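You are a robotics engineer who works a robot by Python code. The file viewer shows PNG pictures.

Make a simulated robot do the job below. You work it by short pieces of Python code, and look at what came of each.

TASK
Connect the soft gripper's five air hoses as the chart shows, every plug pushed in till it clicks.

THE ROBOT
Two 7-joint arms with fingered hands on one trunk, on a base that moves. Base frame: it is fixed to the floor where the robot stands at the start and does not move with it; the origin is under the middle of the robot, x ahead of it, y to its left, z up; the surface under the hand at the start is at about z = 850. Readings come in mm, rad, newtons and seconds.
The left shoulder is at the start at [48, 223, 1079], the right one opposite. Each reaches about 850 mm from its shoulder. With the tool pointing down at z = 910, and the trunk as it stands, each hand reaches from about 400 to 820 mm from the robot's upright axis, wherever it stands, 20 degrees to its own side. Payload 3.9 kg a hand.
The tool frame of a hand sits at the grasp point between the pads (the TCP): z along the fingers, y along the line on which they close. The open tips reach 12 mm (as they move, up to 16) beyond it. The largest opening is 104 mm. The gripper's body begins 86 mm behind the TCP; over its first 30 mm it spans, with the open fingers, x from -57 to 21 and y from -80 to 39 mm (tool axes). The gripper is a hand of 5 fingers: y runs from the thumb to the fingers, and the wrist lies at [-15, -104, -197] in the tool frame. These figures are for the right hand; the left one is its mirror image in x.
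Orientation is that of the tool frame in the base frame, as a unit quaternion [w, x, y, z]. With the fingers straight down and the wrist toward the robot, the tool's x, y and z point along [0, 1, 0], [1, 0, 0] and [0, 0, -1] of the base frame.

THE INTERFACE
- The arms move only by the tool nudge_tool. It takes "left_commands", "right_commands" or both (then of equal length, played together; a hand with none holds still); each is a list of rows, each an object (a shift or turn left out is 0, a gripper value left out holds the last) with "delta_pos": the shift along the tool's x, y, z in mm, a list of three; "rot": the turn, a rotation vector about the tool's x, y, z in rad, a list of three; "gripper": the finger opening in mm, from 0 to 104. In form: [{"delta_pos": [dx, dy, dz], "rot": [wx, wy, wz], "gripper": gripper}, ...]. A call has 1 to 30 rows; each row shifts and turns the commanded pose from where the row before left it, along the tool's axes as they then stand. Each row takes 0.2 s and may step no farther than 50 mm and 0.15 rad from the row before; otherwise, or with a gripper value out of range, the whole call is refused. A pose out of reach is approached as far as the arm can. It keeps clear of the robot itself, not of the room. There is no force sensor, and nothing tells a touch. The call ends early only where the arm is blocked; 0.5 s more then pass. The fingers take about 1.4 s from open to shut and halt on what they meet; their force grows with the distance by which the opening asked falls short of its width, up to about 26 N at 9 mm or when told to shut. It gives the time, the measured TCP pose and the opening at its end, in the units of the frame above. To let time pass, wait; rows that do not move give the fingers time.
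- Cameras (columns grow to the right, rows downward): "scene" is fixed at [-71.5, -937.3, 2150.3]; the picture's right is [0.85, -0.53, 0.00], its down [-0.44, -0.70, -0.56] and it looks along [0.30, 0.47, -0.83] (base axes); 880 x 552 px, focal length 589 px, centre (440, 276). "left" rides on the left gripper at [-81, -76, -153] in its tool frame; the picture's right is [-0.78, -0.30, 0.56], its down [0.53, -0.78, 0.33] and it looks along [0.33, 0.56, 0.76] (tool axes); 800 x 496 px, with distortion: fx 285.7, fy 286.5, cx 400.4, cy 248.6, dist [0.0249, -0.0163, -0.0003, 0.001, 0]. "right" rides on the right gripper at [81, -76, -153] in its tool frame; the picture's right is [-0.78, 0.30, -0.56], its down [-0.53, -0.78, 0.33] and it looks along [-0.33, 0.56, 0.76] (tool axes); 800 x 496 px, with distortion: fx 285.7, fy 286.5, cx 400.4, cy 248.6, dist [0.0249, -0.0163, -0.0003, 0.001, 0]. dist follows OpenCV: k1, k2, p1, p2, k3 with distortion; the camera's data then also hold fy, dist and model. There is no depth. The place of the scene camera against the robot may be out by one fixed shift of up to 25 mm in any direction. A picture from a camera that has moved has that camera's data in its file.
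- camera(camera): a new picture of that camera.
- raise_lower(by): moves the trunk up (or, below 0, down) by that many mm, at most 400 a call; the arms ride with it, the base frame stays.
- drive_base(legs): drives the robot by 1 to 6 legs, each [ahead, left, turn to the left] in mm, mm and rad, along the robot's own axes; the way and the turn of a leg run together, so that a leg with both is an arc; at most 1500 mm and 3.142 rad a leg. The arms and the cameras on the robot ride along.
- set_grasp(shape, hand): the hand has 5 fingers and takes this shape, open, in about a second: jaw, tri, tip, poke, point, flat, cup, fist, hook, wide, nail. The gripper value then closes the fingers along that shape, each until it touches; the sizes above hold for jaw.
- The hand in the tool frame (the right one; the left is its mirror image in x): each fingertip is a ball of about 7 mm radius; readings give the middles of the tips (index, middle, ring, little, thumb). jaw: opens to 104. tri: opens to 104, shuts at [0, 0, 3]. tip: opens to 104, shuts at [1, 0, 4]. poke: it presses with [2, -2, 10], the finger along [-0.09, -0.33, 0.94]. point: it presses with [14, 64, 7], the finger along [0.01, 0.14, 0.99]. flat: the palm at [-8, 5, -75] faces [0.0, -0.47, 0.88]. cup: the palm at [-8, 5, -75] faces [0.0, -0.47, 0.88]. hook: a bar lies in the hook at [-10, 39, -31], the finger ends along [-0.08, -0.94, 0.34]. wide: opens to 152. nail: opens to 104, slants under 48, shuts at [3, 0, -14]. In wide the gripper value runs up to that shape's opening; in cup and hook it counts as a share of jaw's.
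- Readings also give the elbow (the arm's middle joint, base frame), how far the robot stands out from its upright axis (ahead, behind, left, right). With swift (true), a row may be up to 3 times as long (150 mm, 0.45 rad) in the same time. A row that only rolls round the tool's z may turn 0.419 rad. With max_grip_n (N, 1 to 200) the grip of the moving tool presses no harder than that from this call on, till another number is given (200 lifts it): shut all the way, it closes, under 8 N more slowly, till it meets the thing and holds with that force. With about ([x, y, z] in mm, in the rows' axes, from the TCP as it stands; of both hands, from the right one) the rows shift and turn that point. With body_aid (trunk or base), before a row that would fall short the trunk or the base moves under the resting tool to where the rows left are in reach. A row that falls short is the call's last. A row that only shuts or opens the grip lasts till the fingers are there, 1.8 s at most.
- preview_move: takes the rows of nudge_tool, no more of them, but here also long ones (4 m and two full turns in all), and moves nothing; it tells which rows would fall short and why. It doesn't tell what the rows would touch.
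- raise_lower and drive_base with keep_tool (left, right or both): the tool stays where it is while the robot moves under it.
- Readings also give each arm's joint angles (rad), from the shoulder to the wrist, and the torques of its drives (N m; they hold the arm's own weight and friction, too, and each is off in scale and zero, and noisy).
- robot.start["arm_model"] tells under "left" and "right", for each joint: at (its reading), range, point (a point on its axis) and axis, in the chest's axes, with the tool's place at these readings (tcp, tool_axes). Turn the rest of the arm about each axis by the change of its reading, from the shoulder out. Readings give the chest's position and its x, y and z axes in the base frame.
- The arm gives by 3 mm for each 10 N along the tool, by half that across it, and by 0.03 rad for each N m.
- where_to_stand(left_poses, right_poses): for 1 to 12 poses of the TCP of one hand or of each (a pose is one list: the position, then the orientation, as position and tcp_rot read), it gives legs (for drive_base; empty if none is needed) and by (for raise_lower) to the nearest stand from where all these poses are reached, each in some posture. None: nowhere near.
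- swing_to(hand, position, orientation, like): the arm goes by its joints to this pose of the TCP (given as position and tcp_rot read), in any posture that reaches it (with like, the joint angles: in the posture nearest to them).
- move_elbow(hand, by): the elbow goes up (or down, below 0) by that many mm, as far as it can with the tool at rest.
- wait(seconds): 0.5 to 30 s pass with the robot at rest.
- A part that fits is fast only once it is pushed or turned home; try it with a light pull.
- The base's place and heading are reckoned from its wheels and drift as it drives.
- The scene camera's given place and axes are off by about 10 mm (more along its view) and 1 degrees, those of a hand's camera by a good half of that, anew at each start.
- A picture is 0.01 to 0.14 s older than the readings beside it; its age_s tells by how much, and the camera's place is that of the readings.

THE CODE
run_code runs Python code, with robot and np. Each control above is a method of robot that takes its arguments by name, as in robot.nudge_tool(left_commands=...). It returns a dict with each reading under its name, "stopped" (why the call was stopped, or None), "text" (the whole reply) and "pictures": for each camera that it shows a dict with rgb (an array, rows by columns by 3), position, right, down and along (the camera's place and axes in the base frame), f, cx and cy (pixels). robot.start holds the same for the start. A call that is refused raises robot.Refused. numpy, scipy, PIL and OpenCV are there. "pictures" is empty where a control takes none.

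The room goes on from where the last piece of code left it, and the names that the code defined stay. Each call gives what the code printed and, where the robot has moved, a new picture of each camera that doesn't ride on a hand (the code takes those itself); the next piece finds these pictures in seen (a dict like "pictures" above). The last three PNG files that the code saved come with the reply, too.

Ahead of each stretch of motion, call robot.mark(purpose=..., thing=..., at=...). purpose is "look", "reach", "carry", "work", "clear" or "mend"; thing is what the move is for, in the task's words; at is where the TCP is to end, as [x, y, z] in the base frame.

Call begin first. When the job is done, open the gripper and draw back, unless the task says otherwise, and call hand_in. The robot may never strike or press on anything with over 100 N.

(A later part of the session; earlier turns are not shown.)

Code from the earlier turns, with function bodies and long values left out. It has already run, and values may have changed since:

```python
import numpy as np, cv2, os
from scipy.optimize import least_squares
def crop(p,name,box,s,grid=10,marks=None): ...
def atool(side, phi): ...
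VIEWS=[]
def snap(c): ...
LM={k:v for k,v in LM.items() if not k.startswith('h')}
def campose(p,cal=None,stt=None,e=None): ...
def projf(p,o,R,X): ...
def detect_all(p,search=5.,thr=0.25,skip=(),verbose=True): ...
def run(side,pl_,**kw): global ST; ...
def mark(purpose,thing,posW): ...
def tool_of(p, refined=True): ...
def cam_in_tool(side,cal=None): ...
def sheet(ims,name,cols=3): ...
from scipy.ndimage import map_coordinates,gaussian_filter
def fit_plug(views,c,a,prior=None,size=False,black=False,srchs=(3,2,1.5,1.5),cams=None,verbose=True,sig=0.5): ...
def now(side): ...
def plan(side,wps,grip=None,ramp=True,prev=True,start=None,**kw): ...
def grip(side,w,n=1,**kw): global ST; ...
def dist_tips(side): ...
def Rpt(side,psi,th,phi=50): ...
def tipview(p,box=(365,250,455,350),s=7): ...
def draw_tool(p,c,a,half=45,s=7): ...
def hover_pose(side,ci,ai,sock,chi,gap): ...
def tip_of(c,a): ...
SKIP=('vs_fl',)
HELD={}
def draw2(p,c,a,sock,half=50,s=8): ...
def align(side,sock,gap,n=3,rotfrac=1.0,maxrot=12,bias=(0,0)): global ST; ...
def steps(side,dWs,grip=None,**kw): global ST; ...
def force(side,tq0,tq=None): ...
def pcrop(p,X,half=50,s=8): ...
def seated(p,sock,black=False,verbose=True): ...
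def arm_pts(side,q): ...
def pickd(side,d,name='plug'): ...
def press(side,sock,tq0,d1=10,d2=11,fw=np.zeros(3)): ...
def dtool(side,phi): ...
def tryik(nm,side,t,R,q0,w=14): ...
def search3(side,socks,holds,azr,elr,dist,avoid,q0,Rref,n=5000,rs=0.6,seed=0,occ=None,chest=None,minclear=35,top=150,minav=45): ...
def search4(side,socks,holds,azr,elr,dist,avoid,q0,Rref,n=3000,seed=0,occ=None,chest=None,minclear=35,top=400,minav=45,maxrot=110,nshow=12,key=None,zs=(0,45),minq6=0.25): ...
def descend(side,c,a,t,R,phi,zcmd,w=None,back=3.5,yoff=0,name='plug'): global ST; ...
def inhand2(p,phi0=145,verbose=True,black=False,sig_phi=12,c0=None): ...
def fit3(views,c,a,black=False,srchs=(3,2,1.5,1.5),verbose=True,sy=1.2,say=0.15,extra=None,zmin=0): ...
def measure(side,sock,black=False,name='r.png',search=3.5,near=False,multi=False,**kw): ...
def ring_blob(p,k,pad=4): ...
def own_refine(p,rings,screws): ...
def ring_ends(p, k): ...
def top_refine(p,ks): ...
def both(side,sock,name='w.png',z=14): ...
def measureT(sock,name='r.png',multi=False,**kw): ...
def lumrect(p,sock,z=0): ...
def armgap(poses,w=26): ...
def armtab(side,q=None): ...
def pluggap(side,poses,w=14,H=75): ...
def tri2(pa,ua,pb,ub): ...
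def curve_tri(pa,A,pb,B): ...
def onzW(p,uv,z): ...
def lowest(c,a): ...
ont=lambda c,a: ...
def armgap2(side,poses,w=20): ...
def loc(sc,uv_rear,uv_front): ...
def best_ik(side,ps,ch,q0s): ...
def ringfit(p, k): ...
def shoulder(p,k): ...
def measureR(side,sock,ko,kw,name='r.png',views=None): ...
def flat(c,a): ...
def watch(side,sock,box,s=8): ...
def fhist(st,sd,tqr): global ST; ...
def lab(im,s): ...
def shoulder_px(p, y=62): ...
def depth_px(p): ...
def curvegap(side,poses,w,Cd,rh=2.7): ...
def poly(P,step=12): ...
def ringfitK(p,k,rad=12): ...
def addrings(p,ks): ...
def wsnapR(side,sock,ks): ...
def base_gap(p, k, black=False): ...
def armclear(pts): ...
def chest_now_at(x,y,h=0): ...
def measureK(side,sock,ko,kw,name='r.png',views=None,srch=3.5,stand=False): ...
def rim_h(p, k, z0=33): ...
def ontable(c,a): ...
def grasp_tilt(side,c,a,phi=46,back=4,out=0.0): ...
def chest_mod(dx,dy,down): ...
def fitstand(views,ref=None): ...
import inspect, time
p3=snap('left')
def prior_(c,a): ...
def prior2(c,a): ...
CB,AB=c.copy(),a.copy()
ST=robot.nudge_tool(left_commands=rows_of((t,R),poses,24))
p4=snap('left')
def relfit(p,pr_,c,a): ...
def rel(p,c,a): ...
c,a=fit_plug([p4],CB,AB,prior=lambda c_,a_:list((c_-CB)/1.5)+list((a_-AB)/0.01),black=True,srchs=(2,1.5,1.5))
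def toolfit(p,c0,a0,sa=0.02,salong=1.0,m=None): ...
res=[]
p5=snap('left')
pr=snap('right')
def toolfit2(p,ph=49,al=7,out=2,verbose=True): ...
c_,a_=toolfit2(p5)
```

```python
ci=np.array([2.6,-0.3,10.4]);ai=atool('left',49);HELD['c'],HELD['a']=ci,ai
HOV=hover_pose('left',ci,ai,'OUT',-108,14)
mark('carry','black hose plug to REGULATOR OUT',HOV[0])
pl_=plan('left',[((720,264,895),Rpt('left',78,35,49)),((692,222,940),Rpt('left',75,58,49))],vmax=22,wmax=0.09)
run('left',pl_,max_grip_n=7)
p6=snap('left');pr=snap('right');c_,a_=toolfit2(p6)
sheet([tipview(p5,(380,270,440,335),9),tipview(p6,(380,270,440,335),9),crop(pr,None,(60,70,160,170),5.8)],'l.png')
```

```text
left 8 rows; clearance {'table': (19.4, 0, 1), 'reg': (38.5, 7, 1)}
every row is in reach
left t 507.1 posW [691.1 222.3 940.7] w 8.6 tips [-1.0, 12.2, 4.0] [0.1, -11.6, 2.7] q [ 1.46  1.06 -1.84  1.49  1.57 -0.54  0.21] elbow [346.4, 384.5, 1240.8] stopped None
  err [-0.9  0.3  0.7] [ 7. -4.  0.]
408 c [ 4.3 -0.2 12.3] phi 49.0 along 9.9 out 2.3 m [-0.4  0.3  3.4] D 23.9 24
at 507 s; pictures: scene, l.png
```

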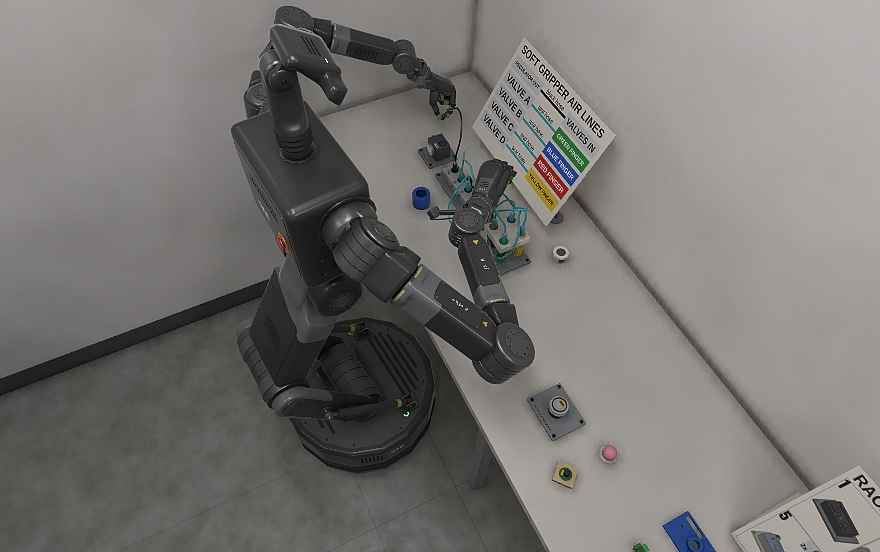

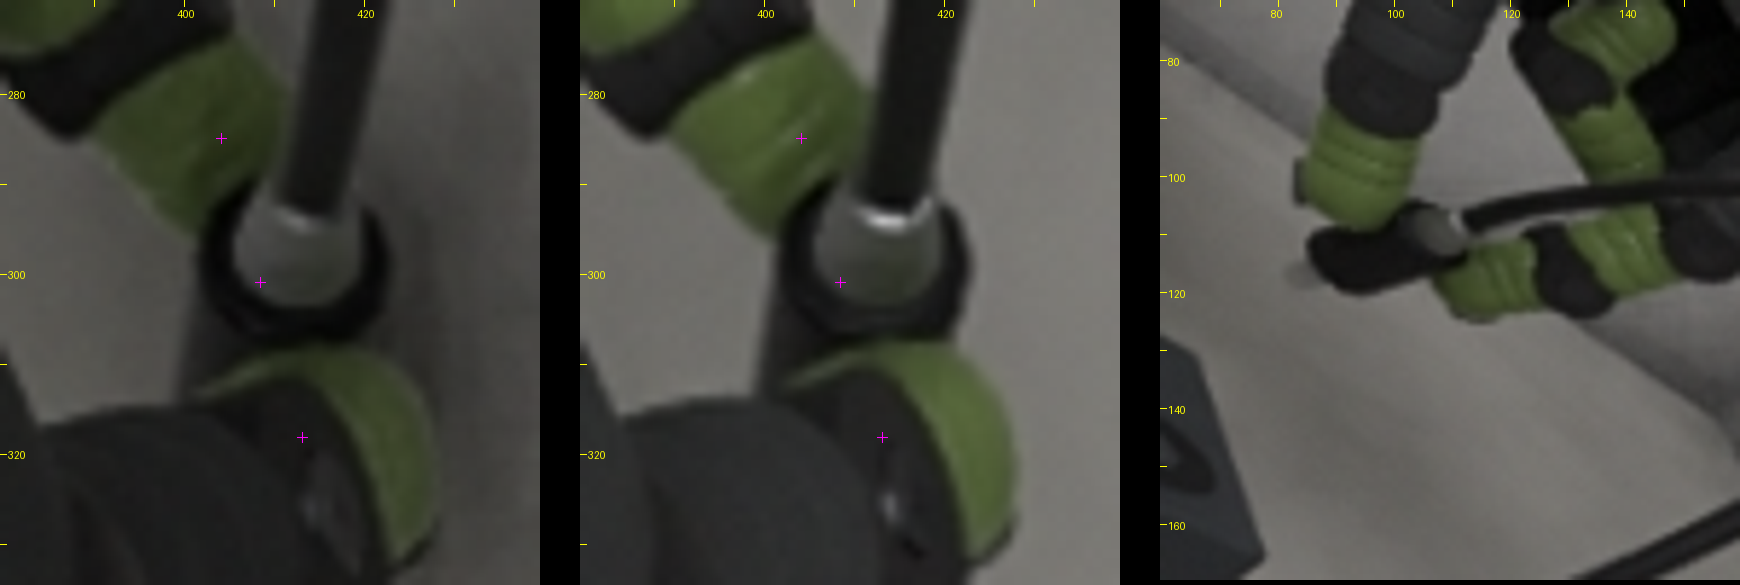

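```python
pl_=plan('left',[((666,183,958),Rpt('left',73,77,49)),HOV],vmax=20,wmax=0.09)
run('left',pl_,max_grip_n=9)
p7=snap('left');pr=snap('right');c_,a_=toolfit2(p7)
sheet([tipview(p6,(380,270,440,335),9),tipview(p7,(380,270,440,335),9),crop(pr,None,(35,70,135,170),5.8)],'l.png')
pr['e']=VIEWS[402]['e'].copy()
c,a=measureK('left','OUT',['IN','A','B'],['A','B','C','D','IN'],views=(p7,pr))
```

```text
left 8 rows; clearance {'reg': (36.3, 0, 1)}
every row is in reach
left t 509.1 posW [643.9 156.2 957.2] w 7.5 tips [-1.0, 12.2, 4.0] [0.1, -11.6, 2.7] q [ 1.16  1.09 -1.53  1.43  2.39 -0.67 -0.33] elbow [323.6, 391.0, 1202.7] stopped None
  err [-1.6  1.4  3.3] [-4.  2.  2.]
410 c [ 4.1  0.3 12.3] phi 50.1 along 9.8 out 2.3 m [-0.4  0.3  3.4] D 23.9 22
  view 410 n 7 res [0.1 0.8 0.1 0.4 0.3 0.2 0.1] e [-0.2  1.2  1.3] [-0.4  -0.03 -0.49]
  view 411 n 6 res [0.2 2.7 1.5 0.5 0.2 0.3] e [ 0.6 -1.2 -0.8] [ 0.61  0.25 -0.55]
fit n [21, 31, 15, 10] rms 0.6 axis [-0.039 -0.013 -0.999] in tool [ 2.6 -1.3  9.2] phi 50.2 ay -0.032 along 6.5 out 1.4
tip-sock [-1.1   0.9  16.95] tilt 2.3 D 23.9 ['vs_nl', 'vs_nr', 'rs_nl', 'rs_nr', 'IN', 'A', 'B'] ['vs_fr', 'A', 'B', 'C', 'D', 'IN']
at 509 s; pictures: scene, l.png, r.png
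```

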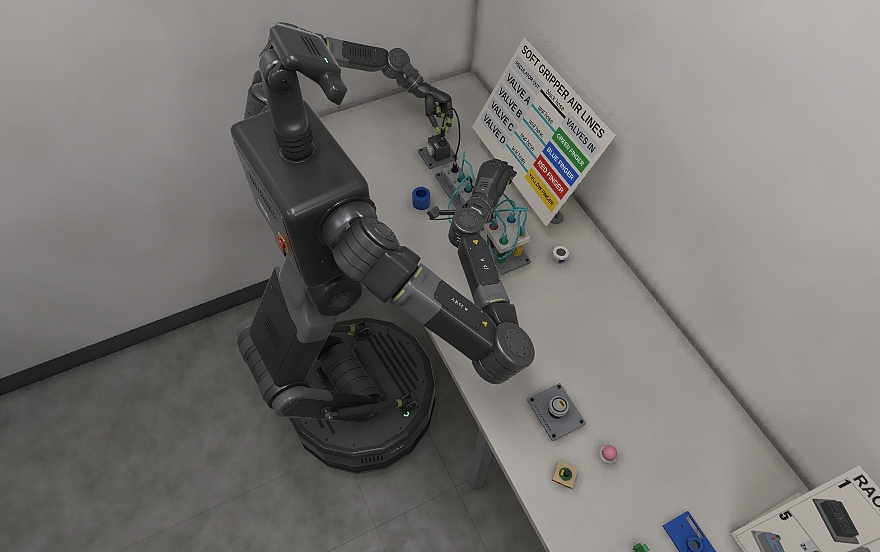

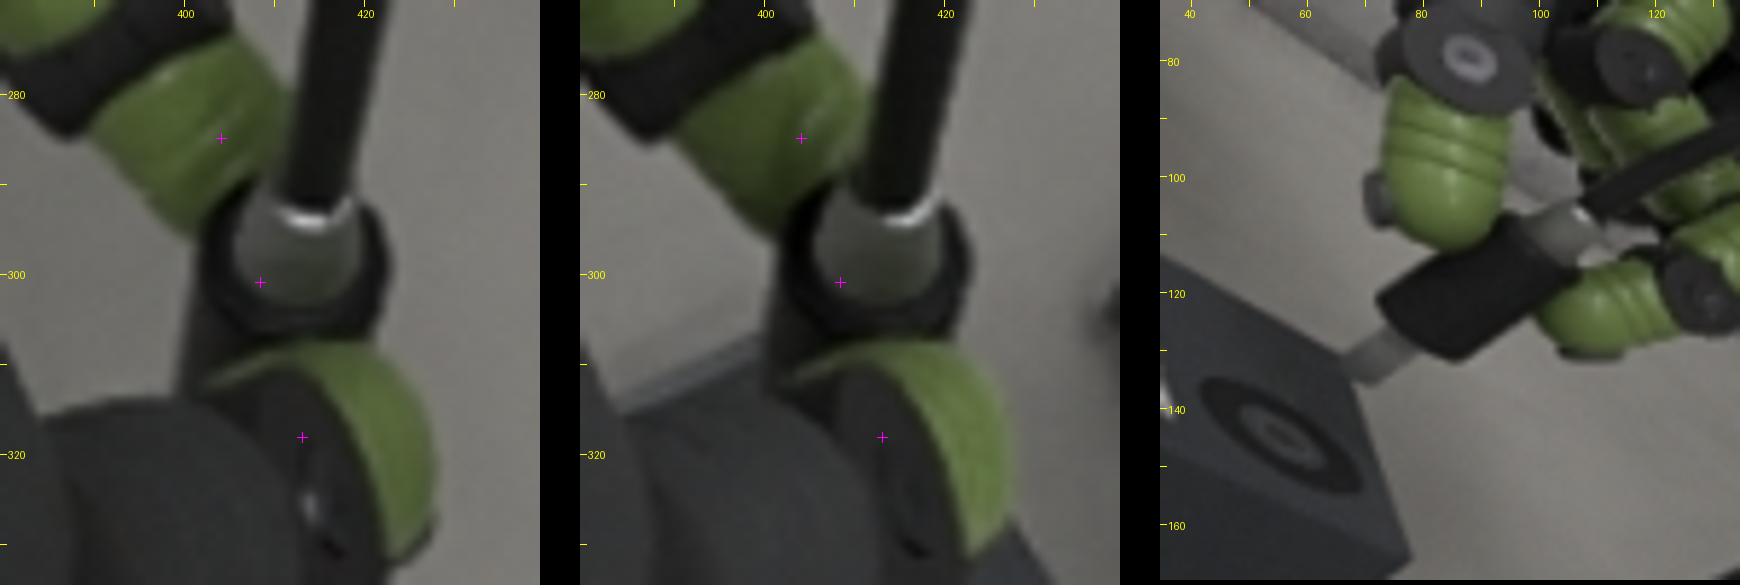

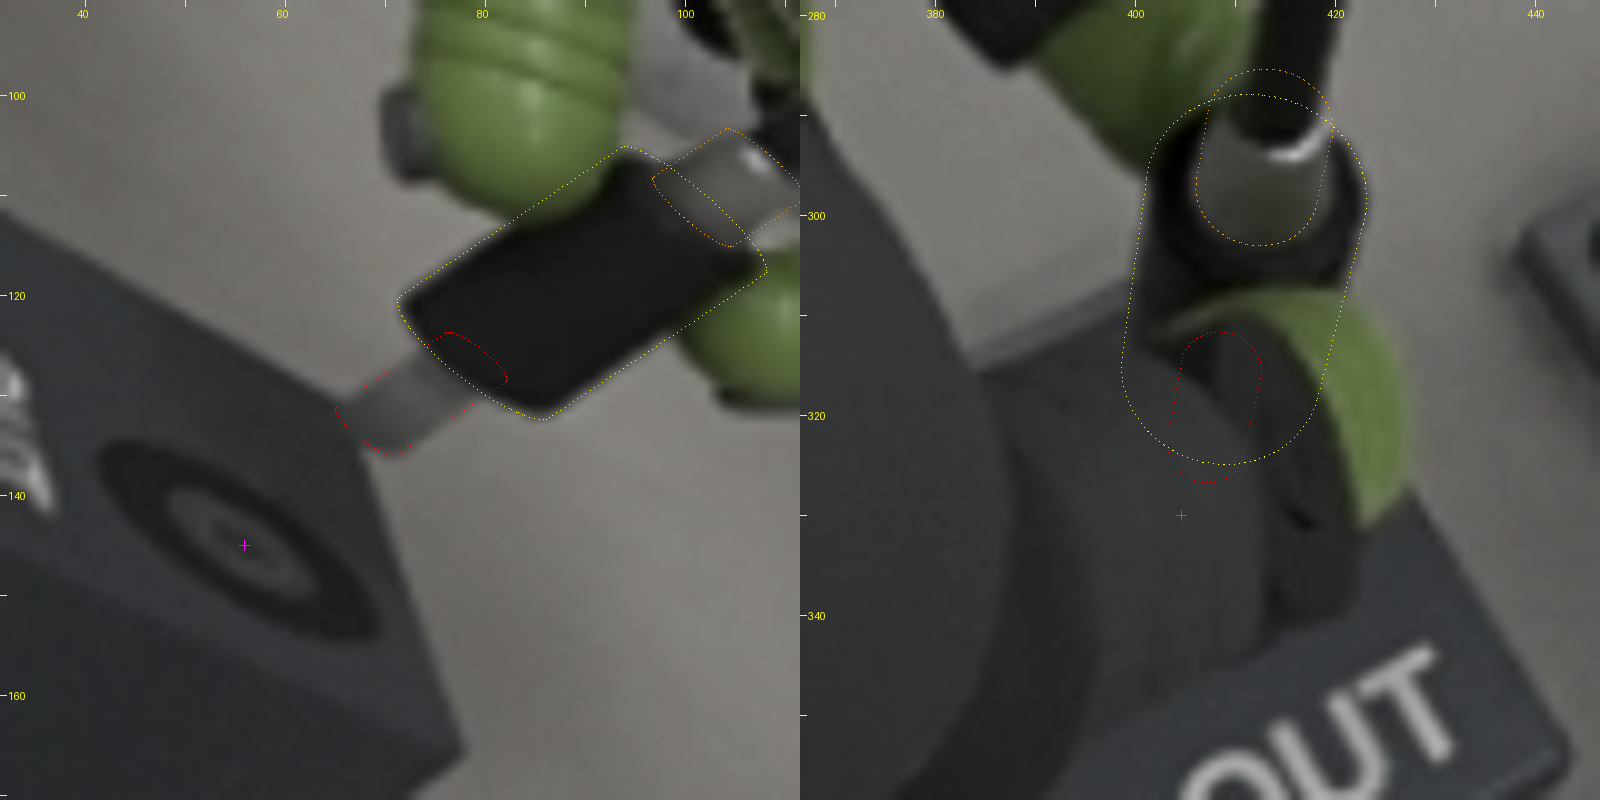

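```python
r_=ringfitK(pr,'OUT');print(r_,projf(pr,*campose(pr),LM['OUT'])[0])
print({k:(np.round(v-projf(pr,*campose(pr),LM[k])[0][0],1)) for k,v in pr['obs'].items()})
print({k:(np.round(v-projf(VIEWS[393],*campose(VIEWS[393]),LM[k])[0][0],1)) for k,v in VIEWS[393]['obs'].items()})
r2=ringfitK(VIEWS[392],'OUT');print(r2,projf(VIEWS[392],*campose(VIEWS[392]),LM['OUT'])[0])
for i in(398,401): print(VIEWS[i]['obs']['OUT']-projf(VIEWS[i],*campose(VIEWS[i]),LM['OUT'])[0][0])
```

```text
None [[ 55.946 145.086]]
{'vs_fr': array([ 0. , -0.1]), 'A': array([0.4, 0.1]), 'B': array([-0.2, -0. ]), 'C': array([-0.1, -0. ]), 'D': array([ 0., -0.]), 'IN': array([-0., -0.])}
{'vs_fr': array([-0.1, -0.1]), 'A': array([0.3, 0. ]), 'B': array([-0.1,  0. ]), 'C': array([-0., -0.]), 'D': array([-0.,  0.]), 'IN': array([-0., -0.])}
None [[407.916 325.518]]
[ 0.05  -0.003]
[0.028 0.011]
at 509 s; pictures: none, as the robot has not moved
```

```python
def ringfitO(p,k='OUT',rad=12):
    o,R=campose(p);X=LM[k];th=np.linspace(0,6.283,90,endpoint=False);P=X+rad*np.c_[np.cos(th),np.sin(th),0*th]
    uv=projf(p,o,R,P)[0];tg=np.roll(uv,-1,0)-np.roll(uv,1,0);n=np.c_[tg[:,1],-tg[:,0]];n/=np.linalg.norm(n,axis=1)[:,None];c0=projf(p,o,R,X)[0][0];n*=np.sign(((uv-c0)*n).sum(1))[:,None]
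    ss=np.arange(-2.4,2.41,0.2);XY=uv[:,None]+n[:,None]*ss[None,:,None]
    v=map_coordinates(p['rgb'].astype('f4').mean(2),[XY[...,1],XY[...,0]],order=1,mode='nearest');rows=[]
    for i in range(len(th)):
        lo=v[i,:12].min();hi=v[i,-3:].mean()
        if hi<lo+9 or hi>80: continue
        j=np.where(v[i]<(lo+hi)/2)[0].max()
        if j>=len(ss)-3: continue
        rows.append([n[i,0],n[i,1],1,ss[j]+0.2*((lo+hi)/2-v[i,j])/(v[i,j+1]-v[i,j])])
    A=np.array(rows)
    if len(A)<25: return None
    sol=least_squares(lambda v:np.r_[(A[:,:3]@v-A[:,3])/0.2,v[2]/0.3],np.zeros(3),loss='soft_l1');return c0+sol.x[:2],len(A),sol.x.round(2)
r_=ringfitO(pr);print(r_,ringfitO(VIEWS[392]),ringfitO(VIEWS[393]))
OUTpx=r_[0]
def measureO(name='r.png',views=None):
    po,pw=views or (snap('left'),snap('right'))
    if not views: po['e']=HELD['views'][0]['e'].copy();pw['e']=HELD['views'][1]['e'].copy()
    detect_all(po,3.5,skip=SKIP+('OUT',),verbose=False);addrings(po,['IN','A','B'])
    detect_all(pw,2.5,skip=SKIP+('OUT',),verbose=False);r_=ringfitO(pw);pw['obs']['OUT']=r_[0] if r_ and r_[1]>70 else OUTpx;addrings(pw,['B','C','D','IN'])
    t,R=tool_of(po);c,a=fit3([po,pw],t+R@HELD['c'],R@HELD['a'],True,zmin=LM['OUT'][2]+0.5)
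    HELD['c'],HELD['a']=(c-t)@R,a@R;HELD['w']=(c,a);HELD['views']=(po,pw);HELD['tool']=(t,R)
    print('tip-sock',(tip_of(c,a)-LM['OUT']).round(2),'tilt',np.degrees(np.arccos(-a[2])).round(1),'D',dist_tips('left'),list(po['obs']),list(pw['obs']))
    sheet([draw2(pw,c,a,LM['OUT'],half=40,s=10),draw2(po,c,a,LM['OUT'],half=40,s=10)],name);return c,a
c,a=measureO(views=(p7,pr))
mark('carry','black hose plug to REGULATOR OUT',now('left')[0]+[0,0,-14])
align('left','OUT',3)
c,a=measureO()
```

```text
(array([ 55.621, 144.865]), 90, array([-0.32, -0.22, -0.14])) (array([408.316, 325.179]), 48, array([ 0.4 , -0.34, -0.11])) (array([ 55.494, 144.863]), 90, array([-0.33, -0.31, -0.14]))
  view 410 n 6 res [0.1 0.8 0.1 0.4 0.5 0.4] e [-0.2  1.3  1.4] [-0.39  0.   -0.42]
  view 411 n 6 res [0.4 0.4 0.6 0.3 0.2 1. ] e [ 0.  -0.6 -0.5] [ 0.39  0.29 -0.57]
fit n [22, 31, 15, 10] rms 0.63 axis [-0.042 -0.018 -0.999] in tool [ 2.5 -1.1  9.2] phi 50.5 ay -0.034 along 6.4 out 1.5
tip-sock [-1.03  0.57 16.96] tilt 2.6 D 23.9 ['vs_nl', 'vs_nr', 'rs_nl', 'rs_nr', 'IN', 'A'] ['vs_fr', 'OUT', 'B', 'C', 'D', 'IN']
align: shift [  1.   -0.6 -14. ] turn [ 1.  -2.4  0. ] {'reg': (26.1, 0, 1)}
left t 510.2 posW [644.1 154.7 942.8] w 7.5 tips [-1.0, 12.2, 4.0] [0.1, -11.6, 2.7] q [ 1.12  1.09 -1.52  1.44  2.38 -0.61 -0.39] elbow [320.4, 393.9, 1194.1] stopped None
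  view 412 n 7 res [0.2 0.4 0.1 1.1 0.4 0.  0.3] e [ 1.5  1.8 -0.8] [-0.88 -0.6  -0.03]
  view 413 n 6 res [0.4 0.5 0.4 0.2 0.2 1.1] e [ 0.  -0.7 -0.5] [ 0.32  0.2  -0.57]
fit n [20, 29, 4, 9] rms 0.76 axis [-0.022 -0.036 -0.999] in tool [ 2.1 -1.2  9.5] phi 52.8 ay -0.045 along 6.5 out 1.6
tip-sock [-0.48 -0.89  2.76] tilt 2.4 D 23.9 ['vs_nl', 'rs_nl', 'rs_nr', 'gs_nr', 'IN', 'A', 'B'] ['vs_fr', 'OUT', 'B', 'C', 'D', 'IN']
at 510 s; pictures: scene, r.png
```

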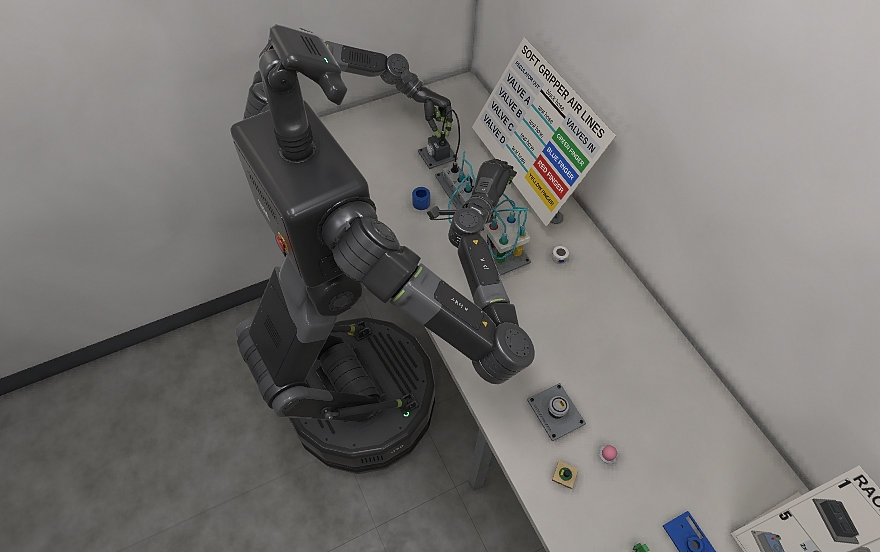

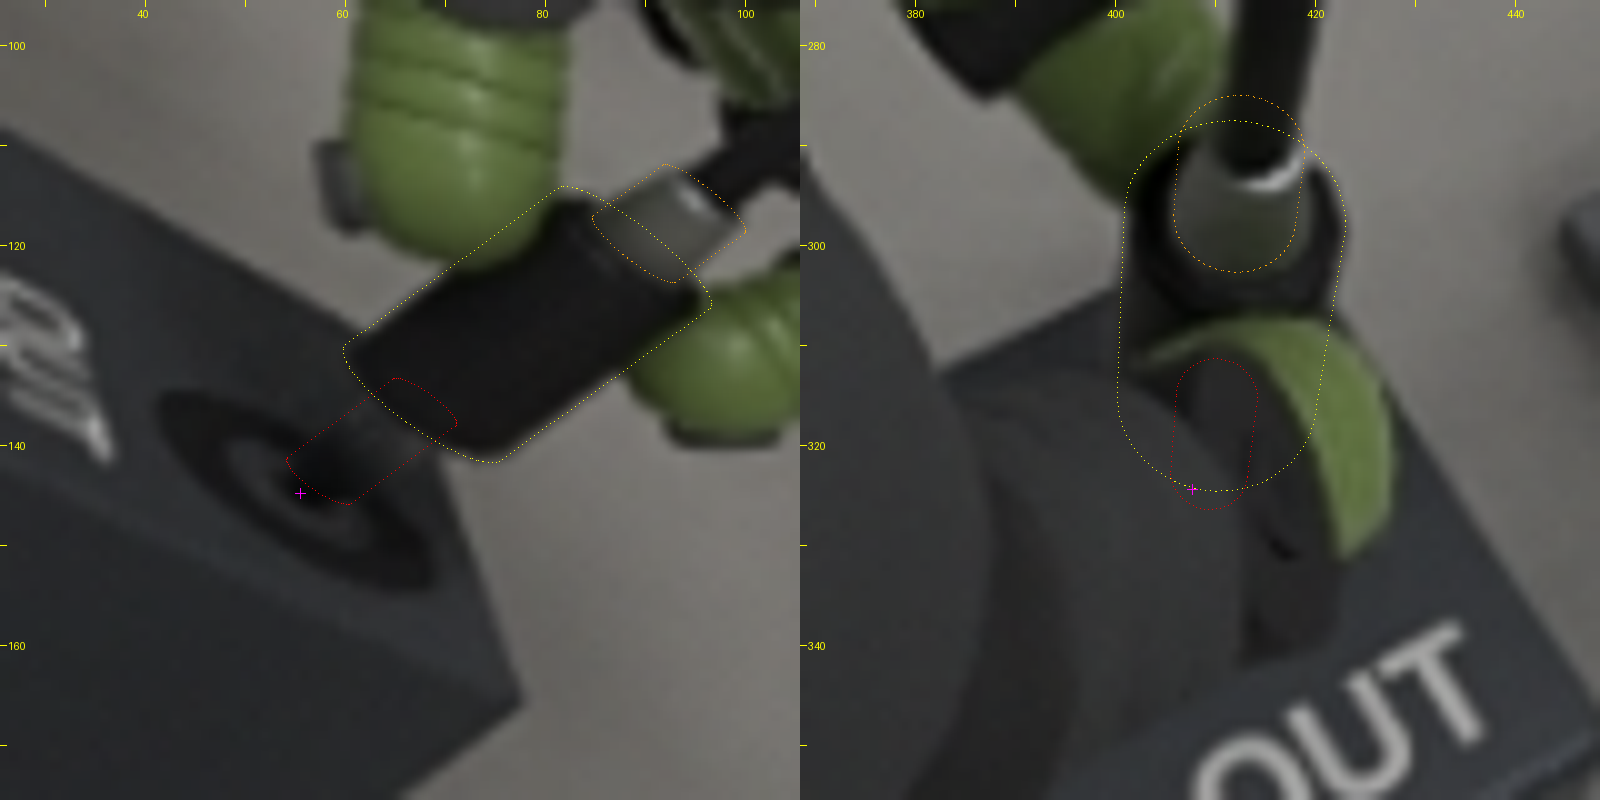

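```python
tq0=list(ST['left_joint torques']);t0=now('left')[0]
mark('work','black hose plug into REGULATOR OUT',t0+[0,0,-15])
steps('left',[[0.4,0.5,-2],[0,0,-2.5],[0,0,-2.5],[0,0,-2]],max_grip_n=13);print(force('left',tq0))
c,a=measureO();toolfit2(HELD['views'][0],51)
```

```text
left t 511.4 posW [645.2 154.2 939.1] w 8.5 tips [-1.3, 10.7, 4.0] [-1.2, -11.8, 3.5] q [ 1.1   1.08 -1.5   1.42  2.4  -0.61 -0.4 ] elbow [322.8, 389.0, 1191.9] stopped None
  asked [ 0.4  0.5 -9. ] moved [ 1.21 -0.79 -2.22] turn [-4. -2.  1.] tq [8.85, 4.22, 3.06, -0.04, -0.61, 0.4, -0.26]
(array([ 1. , -0.3,  7.2]), 7.8)
  view 414 n 8 res [0.1 0.9 0.8 0.1 0.6 2.5 0.6 0.4] e [ 1.8  1.6 -0.5] [-1.34  0.26  0.37]
  view 415 n 6 res [0.7 0.6 0.7 0.3 0.2 1.4] e [ 0.9 -0.9 -1.4] [-0.59 -0.34  0.36]
fit n [19, 29, 10, 9] rms 0.83 axis [-0.03  -0.04  -0.999] in tool [ 1.2 -1.6  8.6] phi 53.0 ay -0.056 along 5.4 out 1.0
tip-sock [-0.   -1.28  0.98] tilt 2.9 D 22.5 ['vs_nl', 'vs_nr', 'rs_nl', 'rs_nr', 'gs_nr', 'gs_fl', 'IN', 'A'] ['vs_fr', 'OUT', 'B', 'C', 'D', 'IN']
414 c [ 1.9 -0.5 10.5] phi 53.6 along 7.3 out 1.4 m [-1.2 -0.6  3.8] D 22.5 18
at 511 s; pictures: scene, r.png
```

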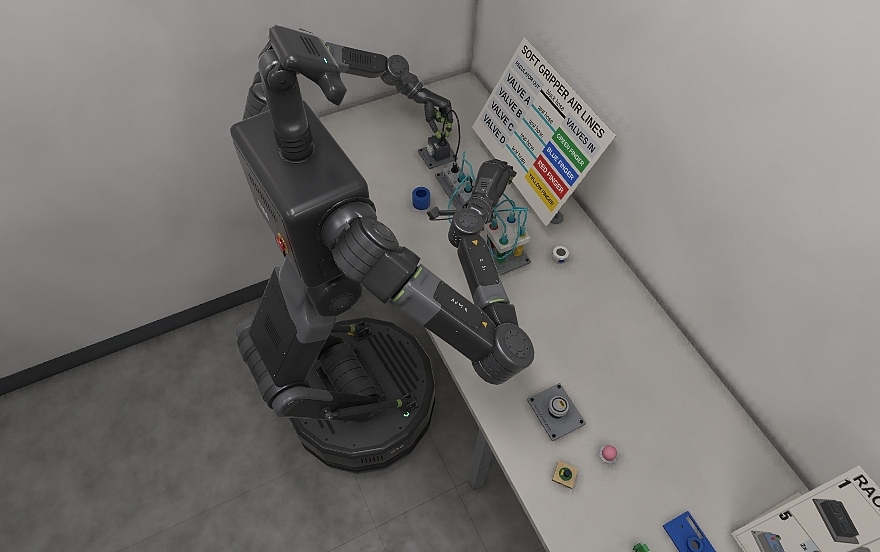

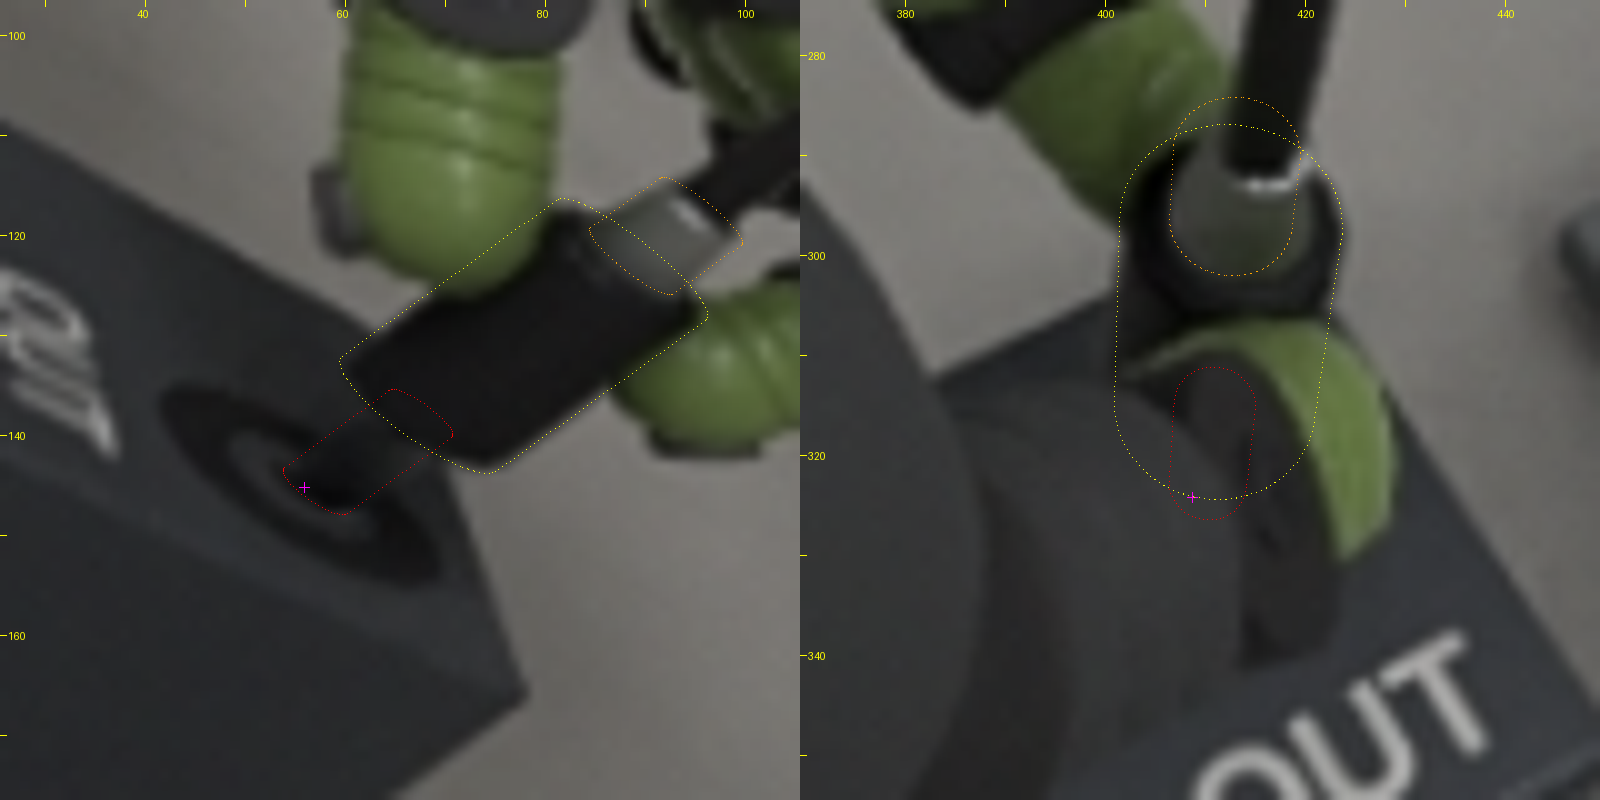

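```python
mark('work','black hose plug into REGULATOR OUT',t0+[0,1.5,-1])
steps('left',[[0,0,4],[-0.3,0.7,3.5],[-0.2,0.6,0.5]],max_grip_n=11);print(force('left',tq0))
c,a=measureO();toolfit2(HELD['views'][0],52)
```

```text
left t 512.3 posW [643.6 155.4 941.6] w 7.1 tips [-1.3, 10.7, 4.0] [0.3, -11.0, 2.9] q [ 1.11  1.09 -1.51  1.43  2.38 -0.62 -0.39] elbow [319.4, 391.3, 1196.3] stopped None
  asked [-0.5  1.3  8. ] moved [-0.77  0.6   1.22] turn [0. 7. 1.] tq [12.97, 5.0, 6.22, 0.81, 0.38, 0.39, 0.0]
(array([ 2.3, -1.3, -1.9]), -0.3)
  view 416 n 6 res [0.2 0.1 0.4 0.5 0.2 0.2] e [-0.2  0.8  2. ] [-1.14  0.23 -0.29]
  view 417 n 6 res [0.7 1.1 1.4 0.2 0.9 1.2] e [ 1.8 -0.9 -0.1] [ 0.89 -1.02 -0.65]
fit n [20, 27, 10, 10] rms 0.85 axis [-0.055 -0.12  -0.991] in tool [ 1.7 -1.6  9.7] phi 57.9 ay -0.046 along 6.6 out 1.5
tip-sock [-2.01 -2.52  1.55] tilt 7.6 D 21.8 ['vs_nl', 'rs_nl', 'rs_nr', 'gs_nr', 'IN', 'A'] ['vs_fr', 'OUT', 'B', 'C', 'D', 'IN']
416 c [ 2.2  0.5 11.3] phi 58.7 along 8.2 out 1.7 m [-0.5 -0.2  3.4] D 21.8 24
at 512 s; pictures: scene, r.png
```

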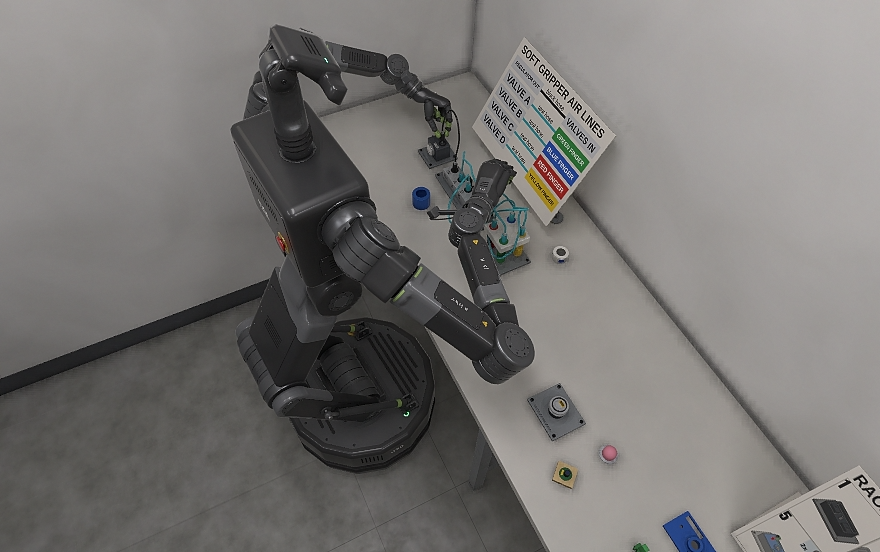

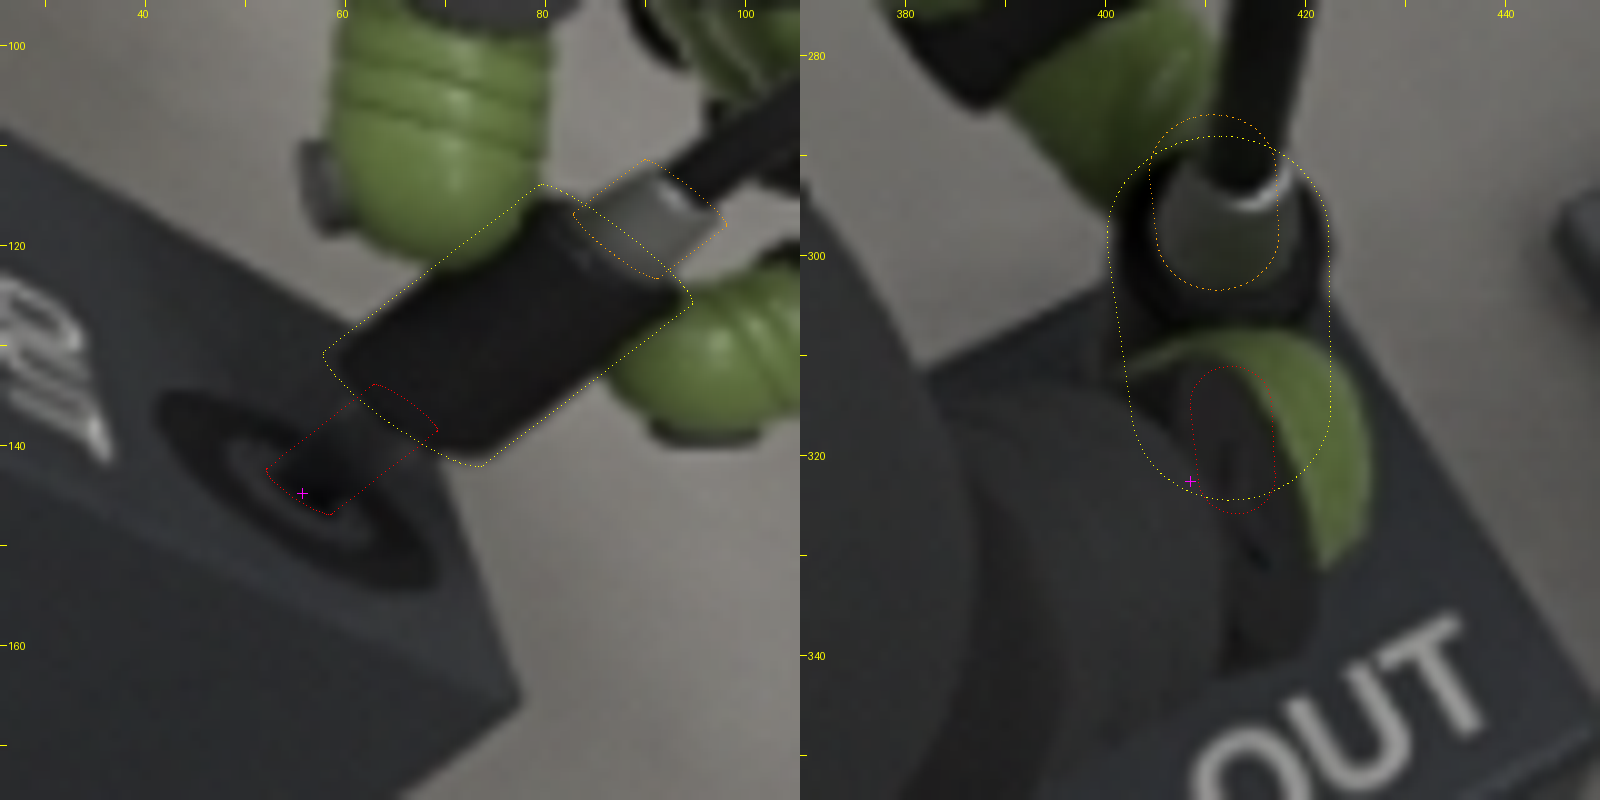

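```python
def enh(p,box,s,lo=10,hi=80,marks=None):
    q=dict(rgb=(np.clip((p['rgb'].astype('f4')-lo)/(hi-lo),0,1)*255).astype('u1'));return crop(q,None,box,s,marks=marks)
sheet([enh(VIEWS[i],(390,280,430,325),11) for i in(410,412,414,416)],'l.png',cols=4)
sheet([enh(VIEWS[i],(38,120,88,160),14,10,70,marks=OUTpx) for i in(411,413,415,417)],'r.png',cols=2)
```

```text
at 512 s; pictures: l.png, r.png
```

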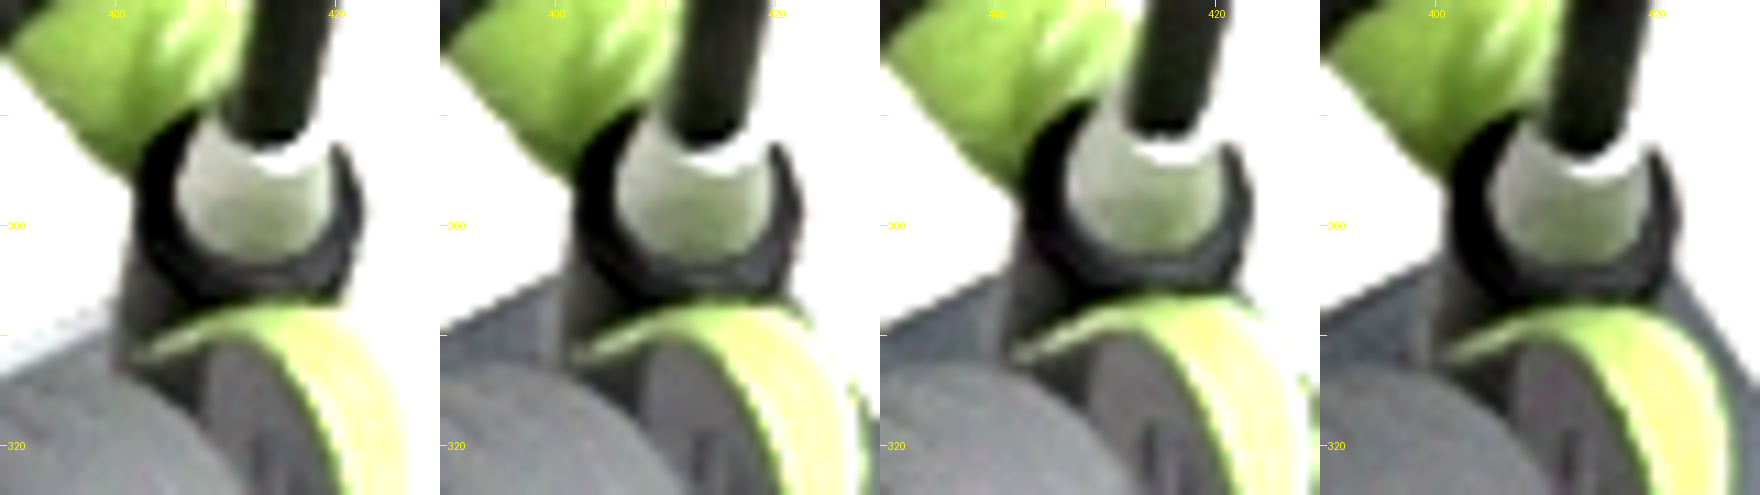

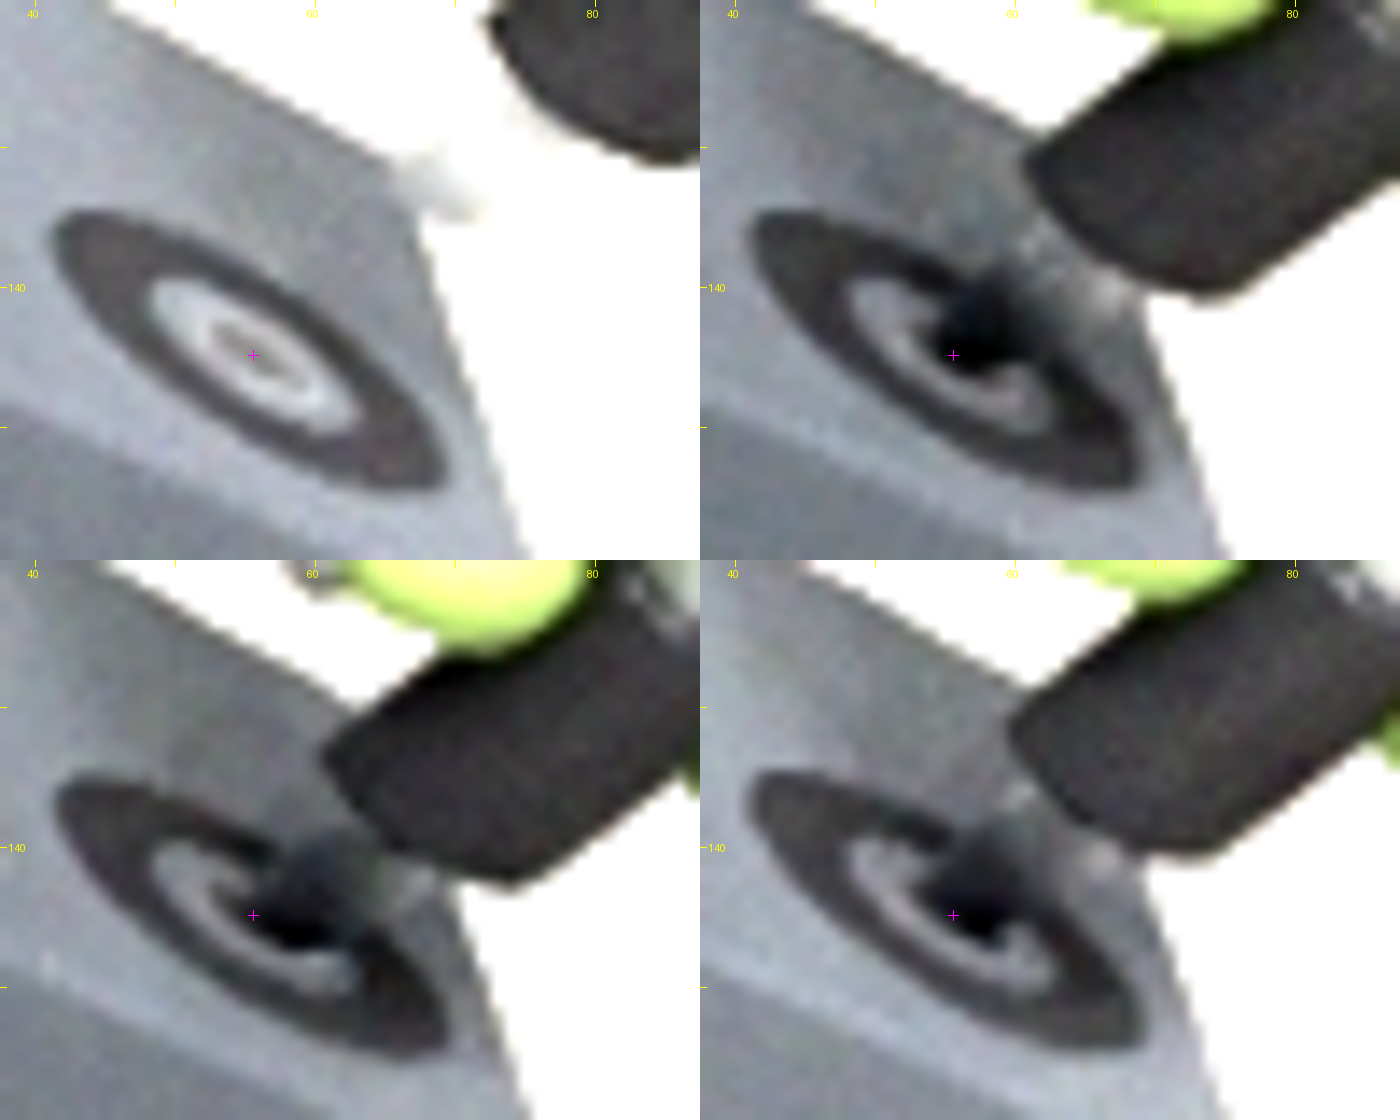

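```python
A410=None
def fitO(po,pw,c0,at,sa=0.008,verbose=True):
    t,R=tool_of(po);a0=R@at
    po['mask']=lambda pt:(pt[1]>303.5 and pt[0]<410)
    c,a=fit3([po,pw],t+R@c0,a0,True,srchs=(2,1.5,1.2),zmin=LM['OUT'][2]+0.5,extra=lambda c_,a_:(a_-a0)/sa,verbose=False,sy=2.0)
    po['mask']=None
    if verbose: print(po['id'],'tip-sock',(tip_of(c,a)-LM['OUT']).round(2),'axis',a.round(3),'in tool',((c-t)@R).round(1),'tool',t.round(1),'meas',tool_of(po,False)[0].round(1))
    return c,a
t,R=tool_of(VIEWS[410]);c,a=fit3([VIEWS[410],VIEWS[411]],t+R@np.array([2.5,-1.1,9.2]),R@atool('left',50.5),True,zmin=906);A410=a@R;C410=(c-t)@R
ims=[]
for i in(410,412,414,416):
    c,a=fitO(VIEWS[i],VIEWS[i+1],C410,A410)
    q=dict(VIEWS[i+1]);q['rgb']=(np.clip((q['rgb'].astype('f4')-10)/90,0,1)*255).astype('u1');ims.append(draw2(q,c,a,LM['OUT'],half=30,s=12))
sheet(ims,'r.png',cols=2)
```

```text
fit n [22, 31, 15, 10] rms 0.64 axis [-0.042 -0.018 -0.999] in tool [ 2.5 -1.1  9.2] phi 50.5 ay -0.034 along 6.4 out 1.5
410 tip-sock [-1.02  0.57 17.  ] axis [-0.041 -0.018 -0.999] in tool [ 2.4 -1.1  9.2] tool [646.2 155.  955.9] meas [646.3 154.7 955.6]
412 tip-sock [0.34 0.34 2.41] axis [ 0.002 -0.001 -1.   ] in tool [ 2.7 -1.1  9.5] tool [646.1 154.2 941.8] meas [645.2 154.2 941.3]
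414 tip-sock [ 1.02 -0.08  0.7 ] axis [ 0.    -0.005 -1.   ] in tool [ 1.6 -1.5  8.6] tool [647.3 154.1 938.8] meas [646.4 153.4 939.1]
416 tip-sock [0.19 1.29 0.61] axis [ 0.007 -0.01  -1.   ] in tool [ 3.1 -1.3  9.5] tool [645.9 155.1 940.3] meas [645.6 154.  940.3]
at 512 s; pictures: r.png
```

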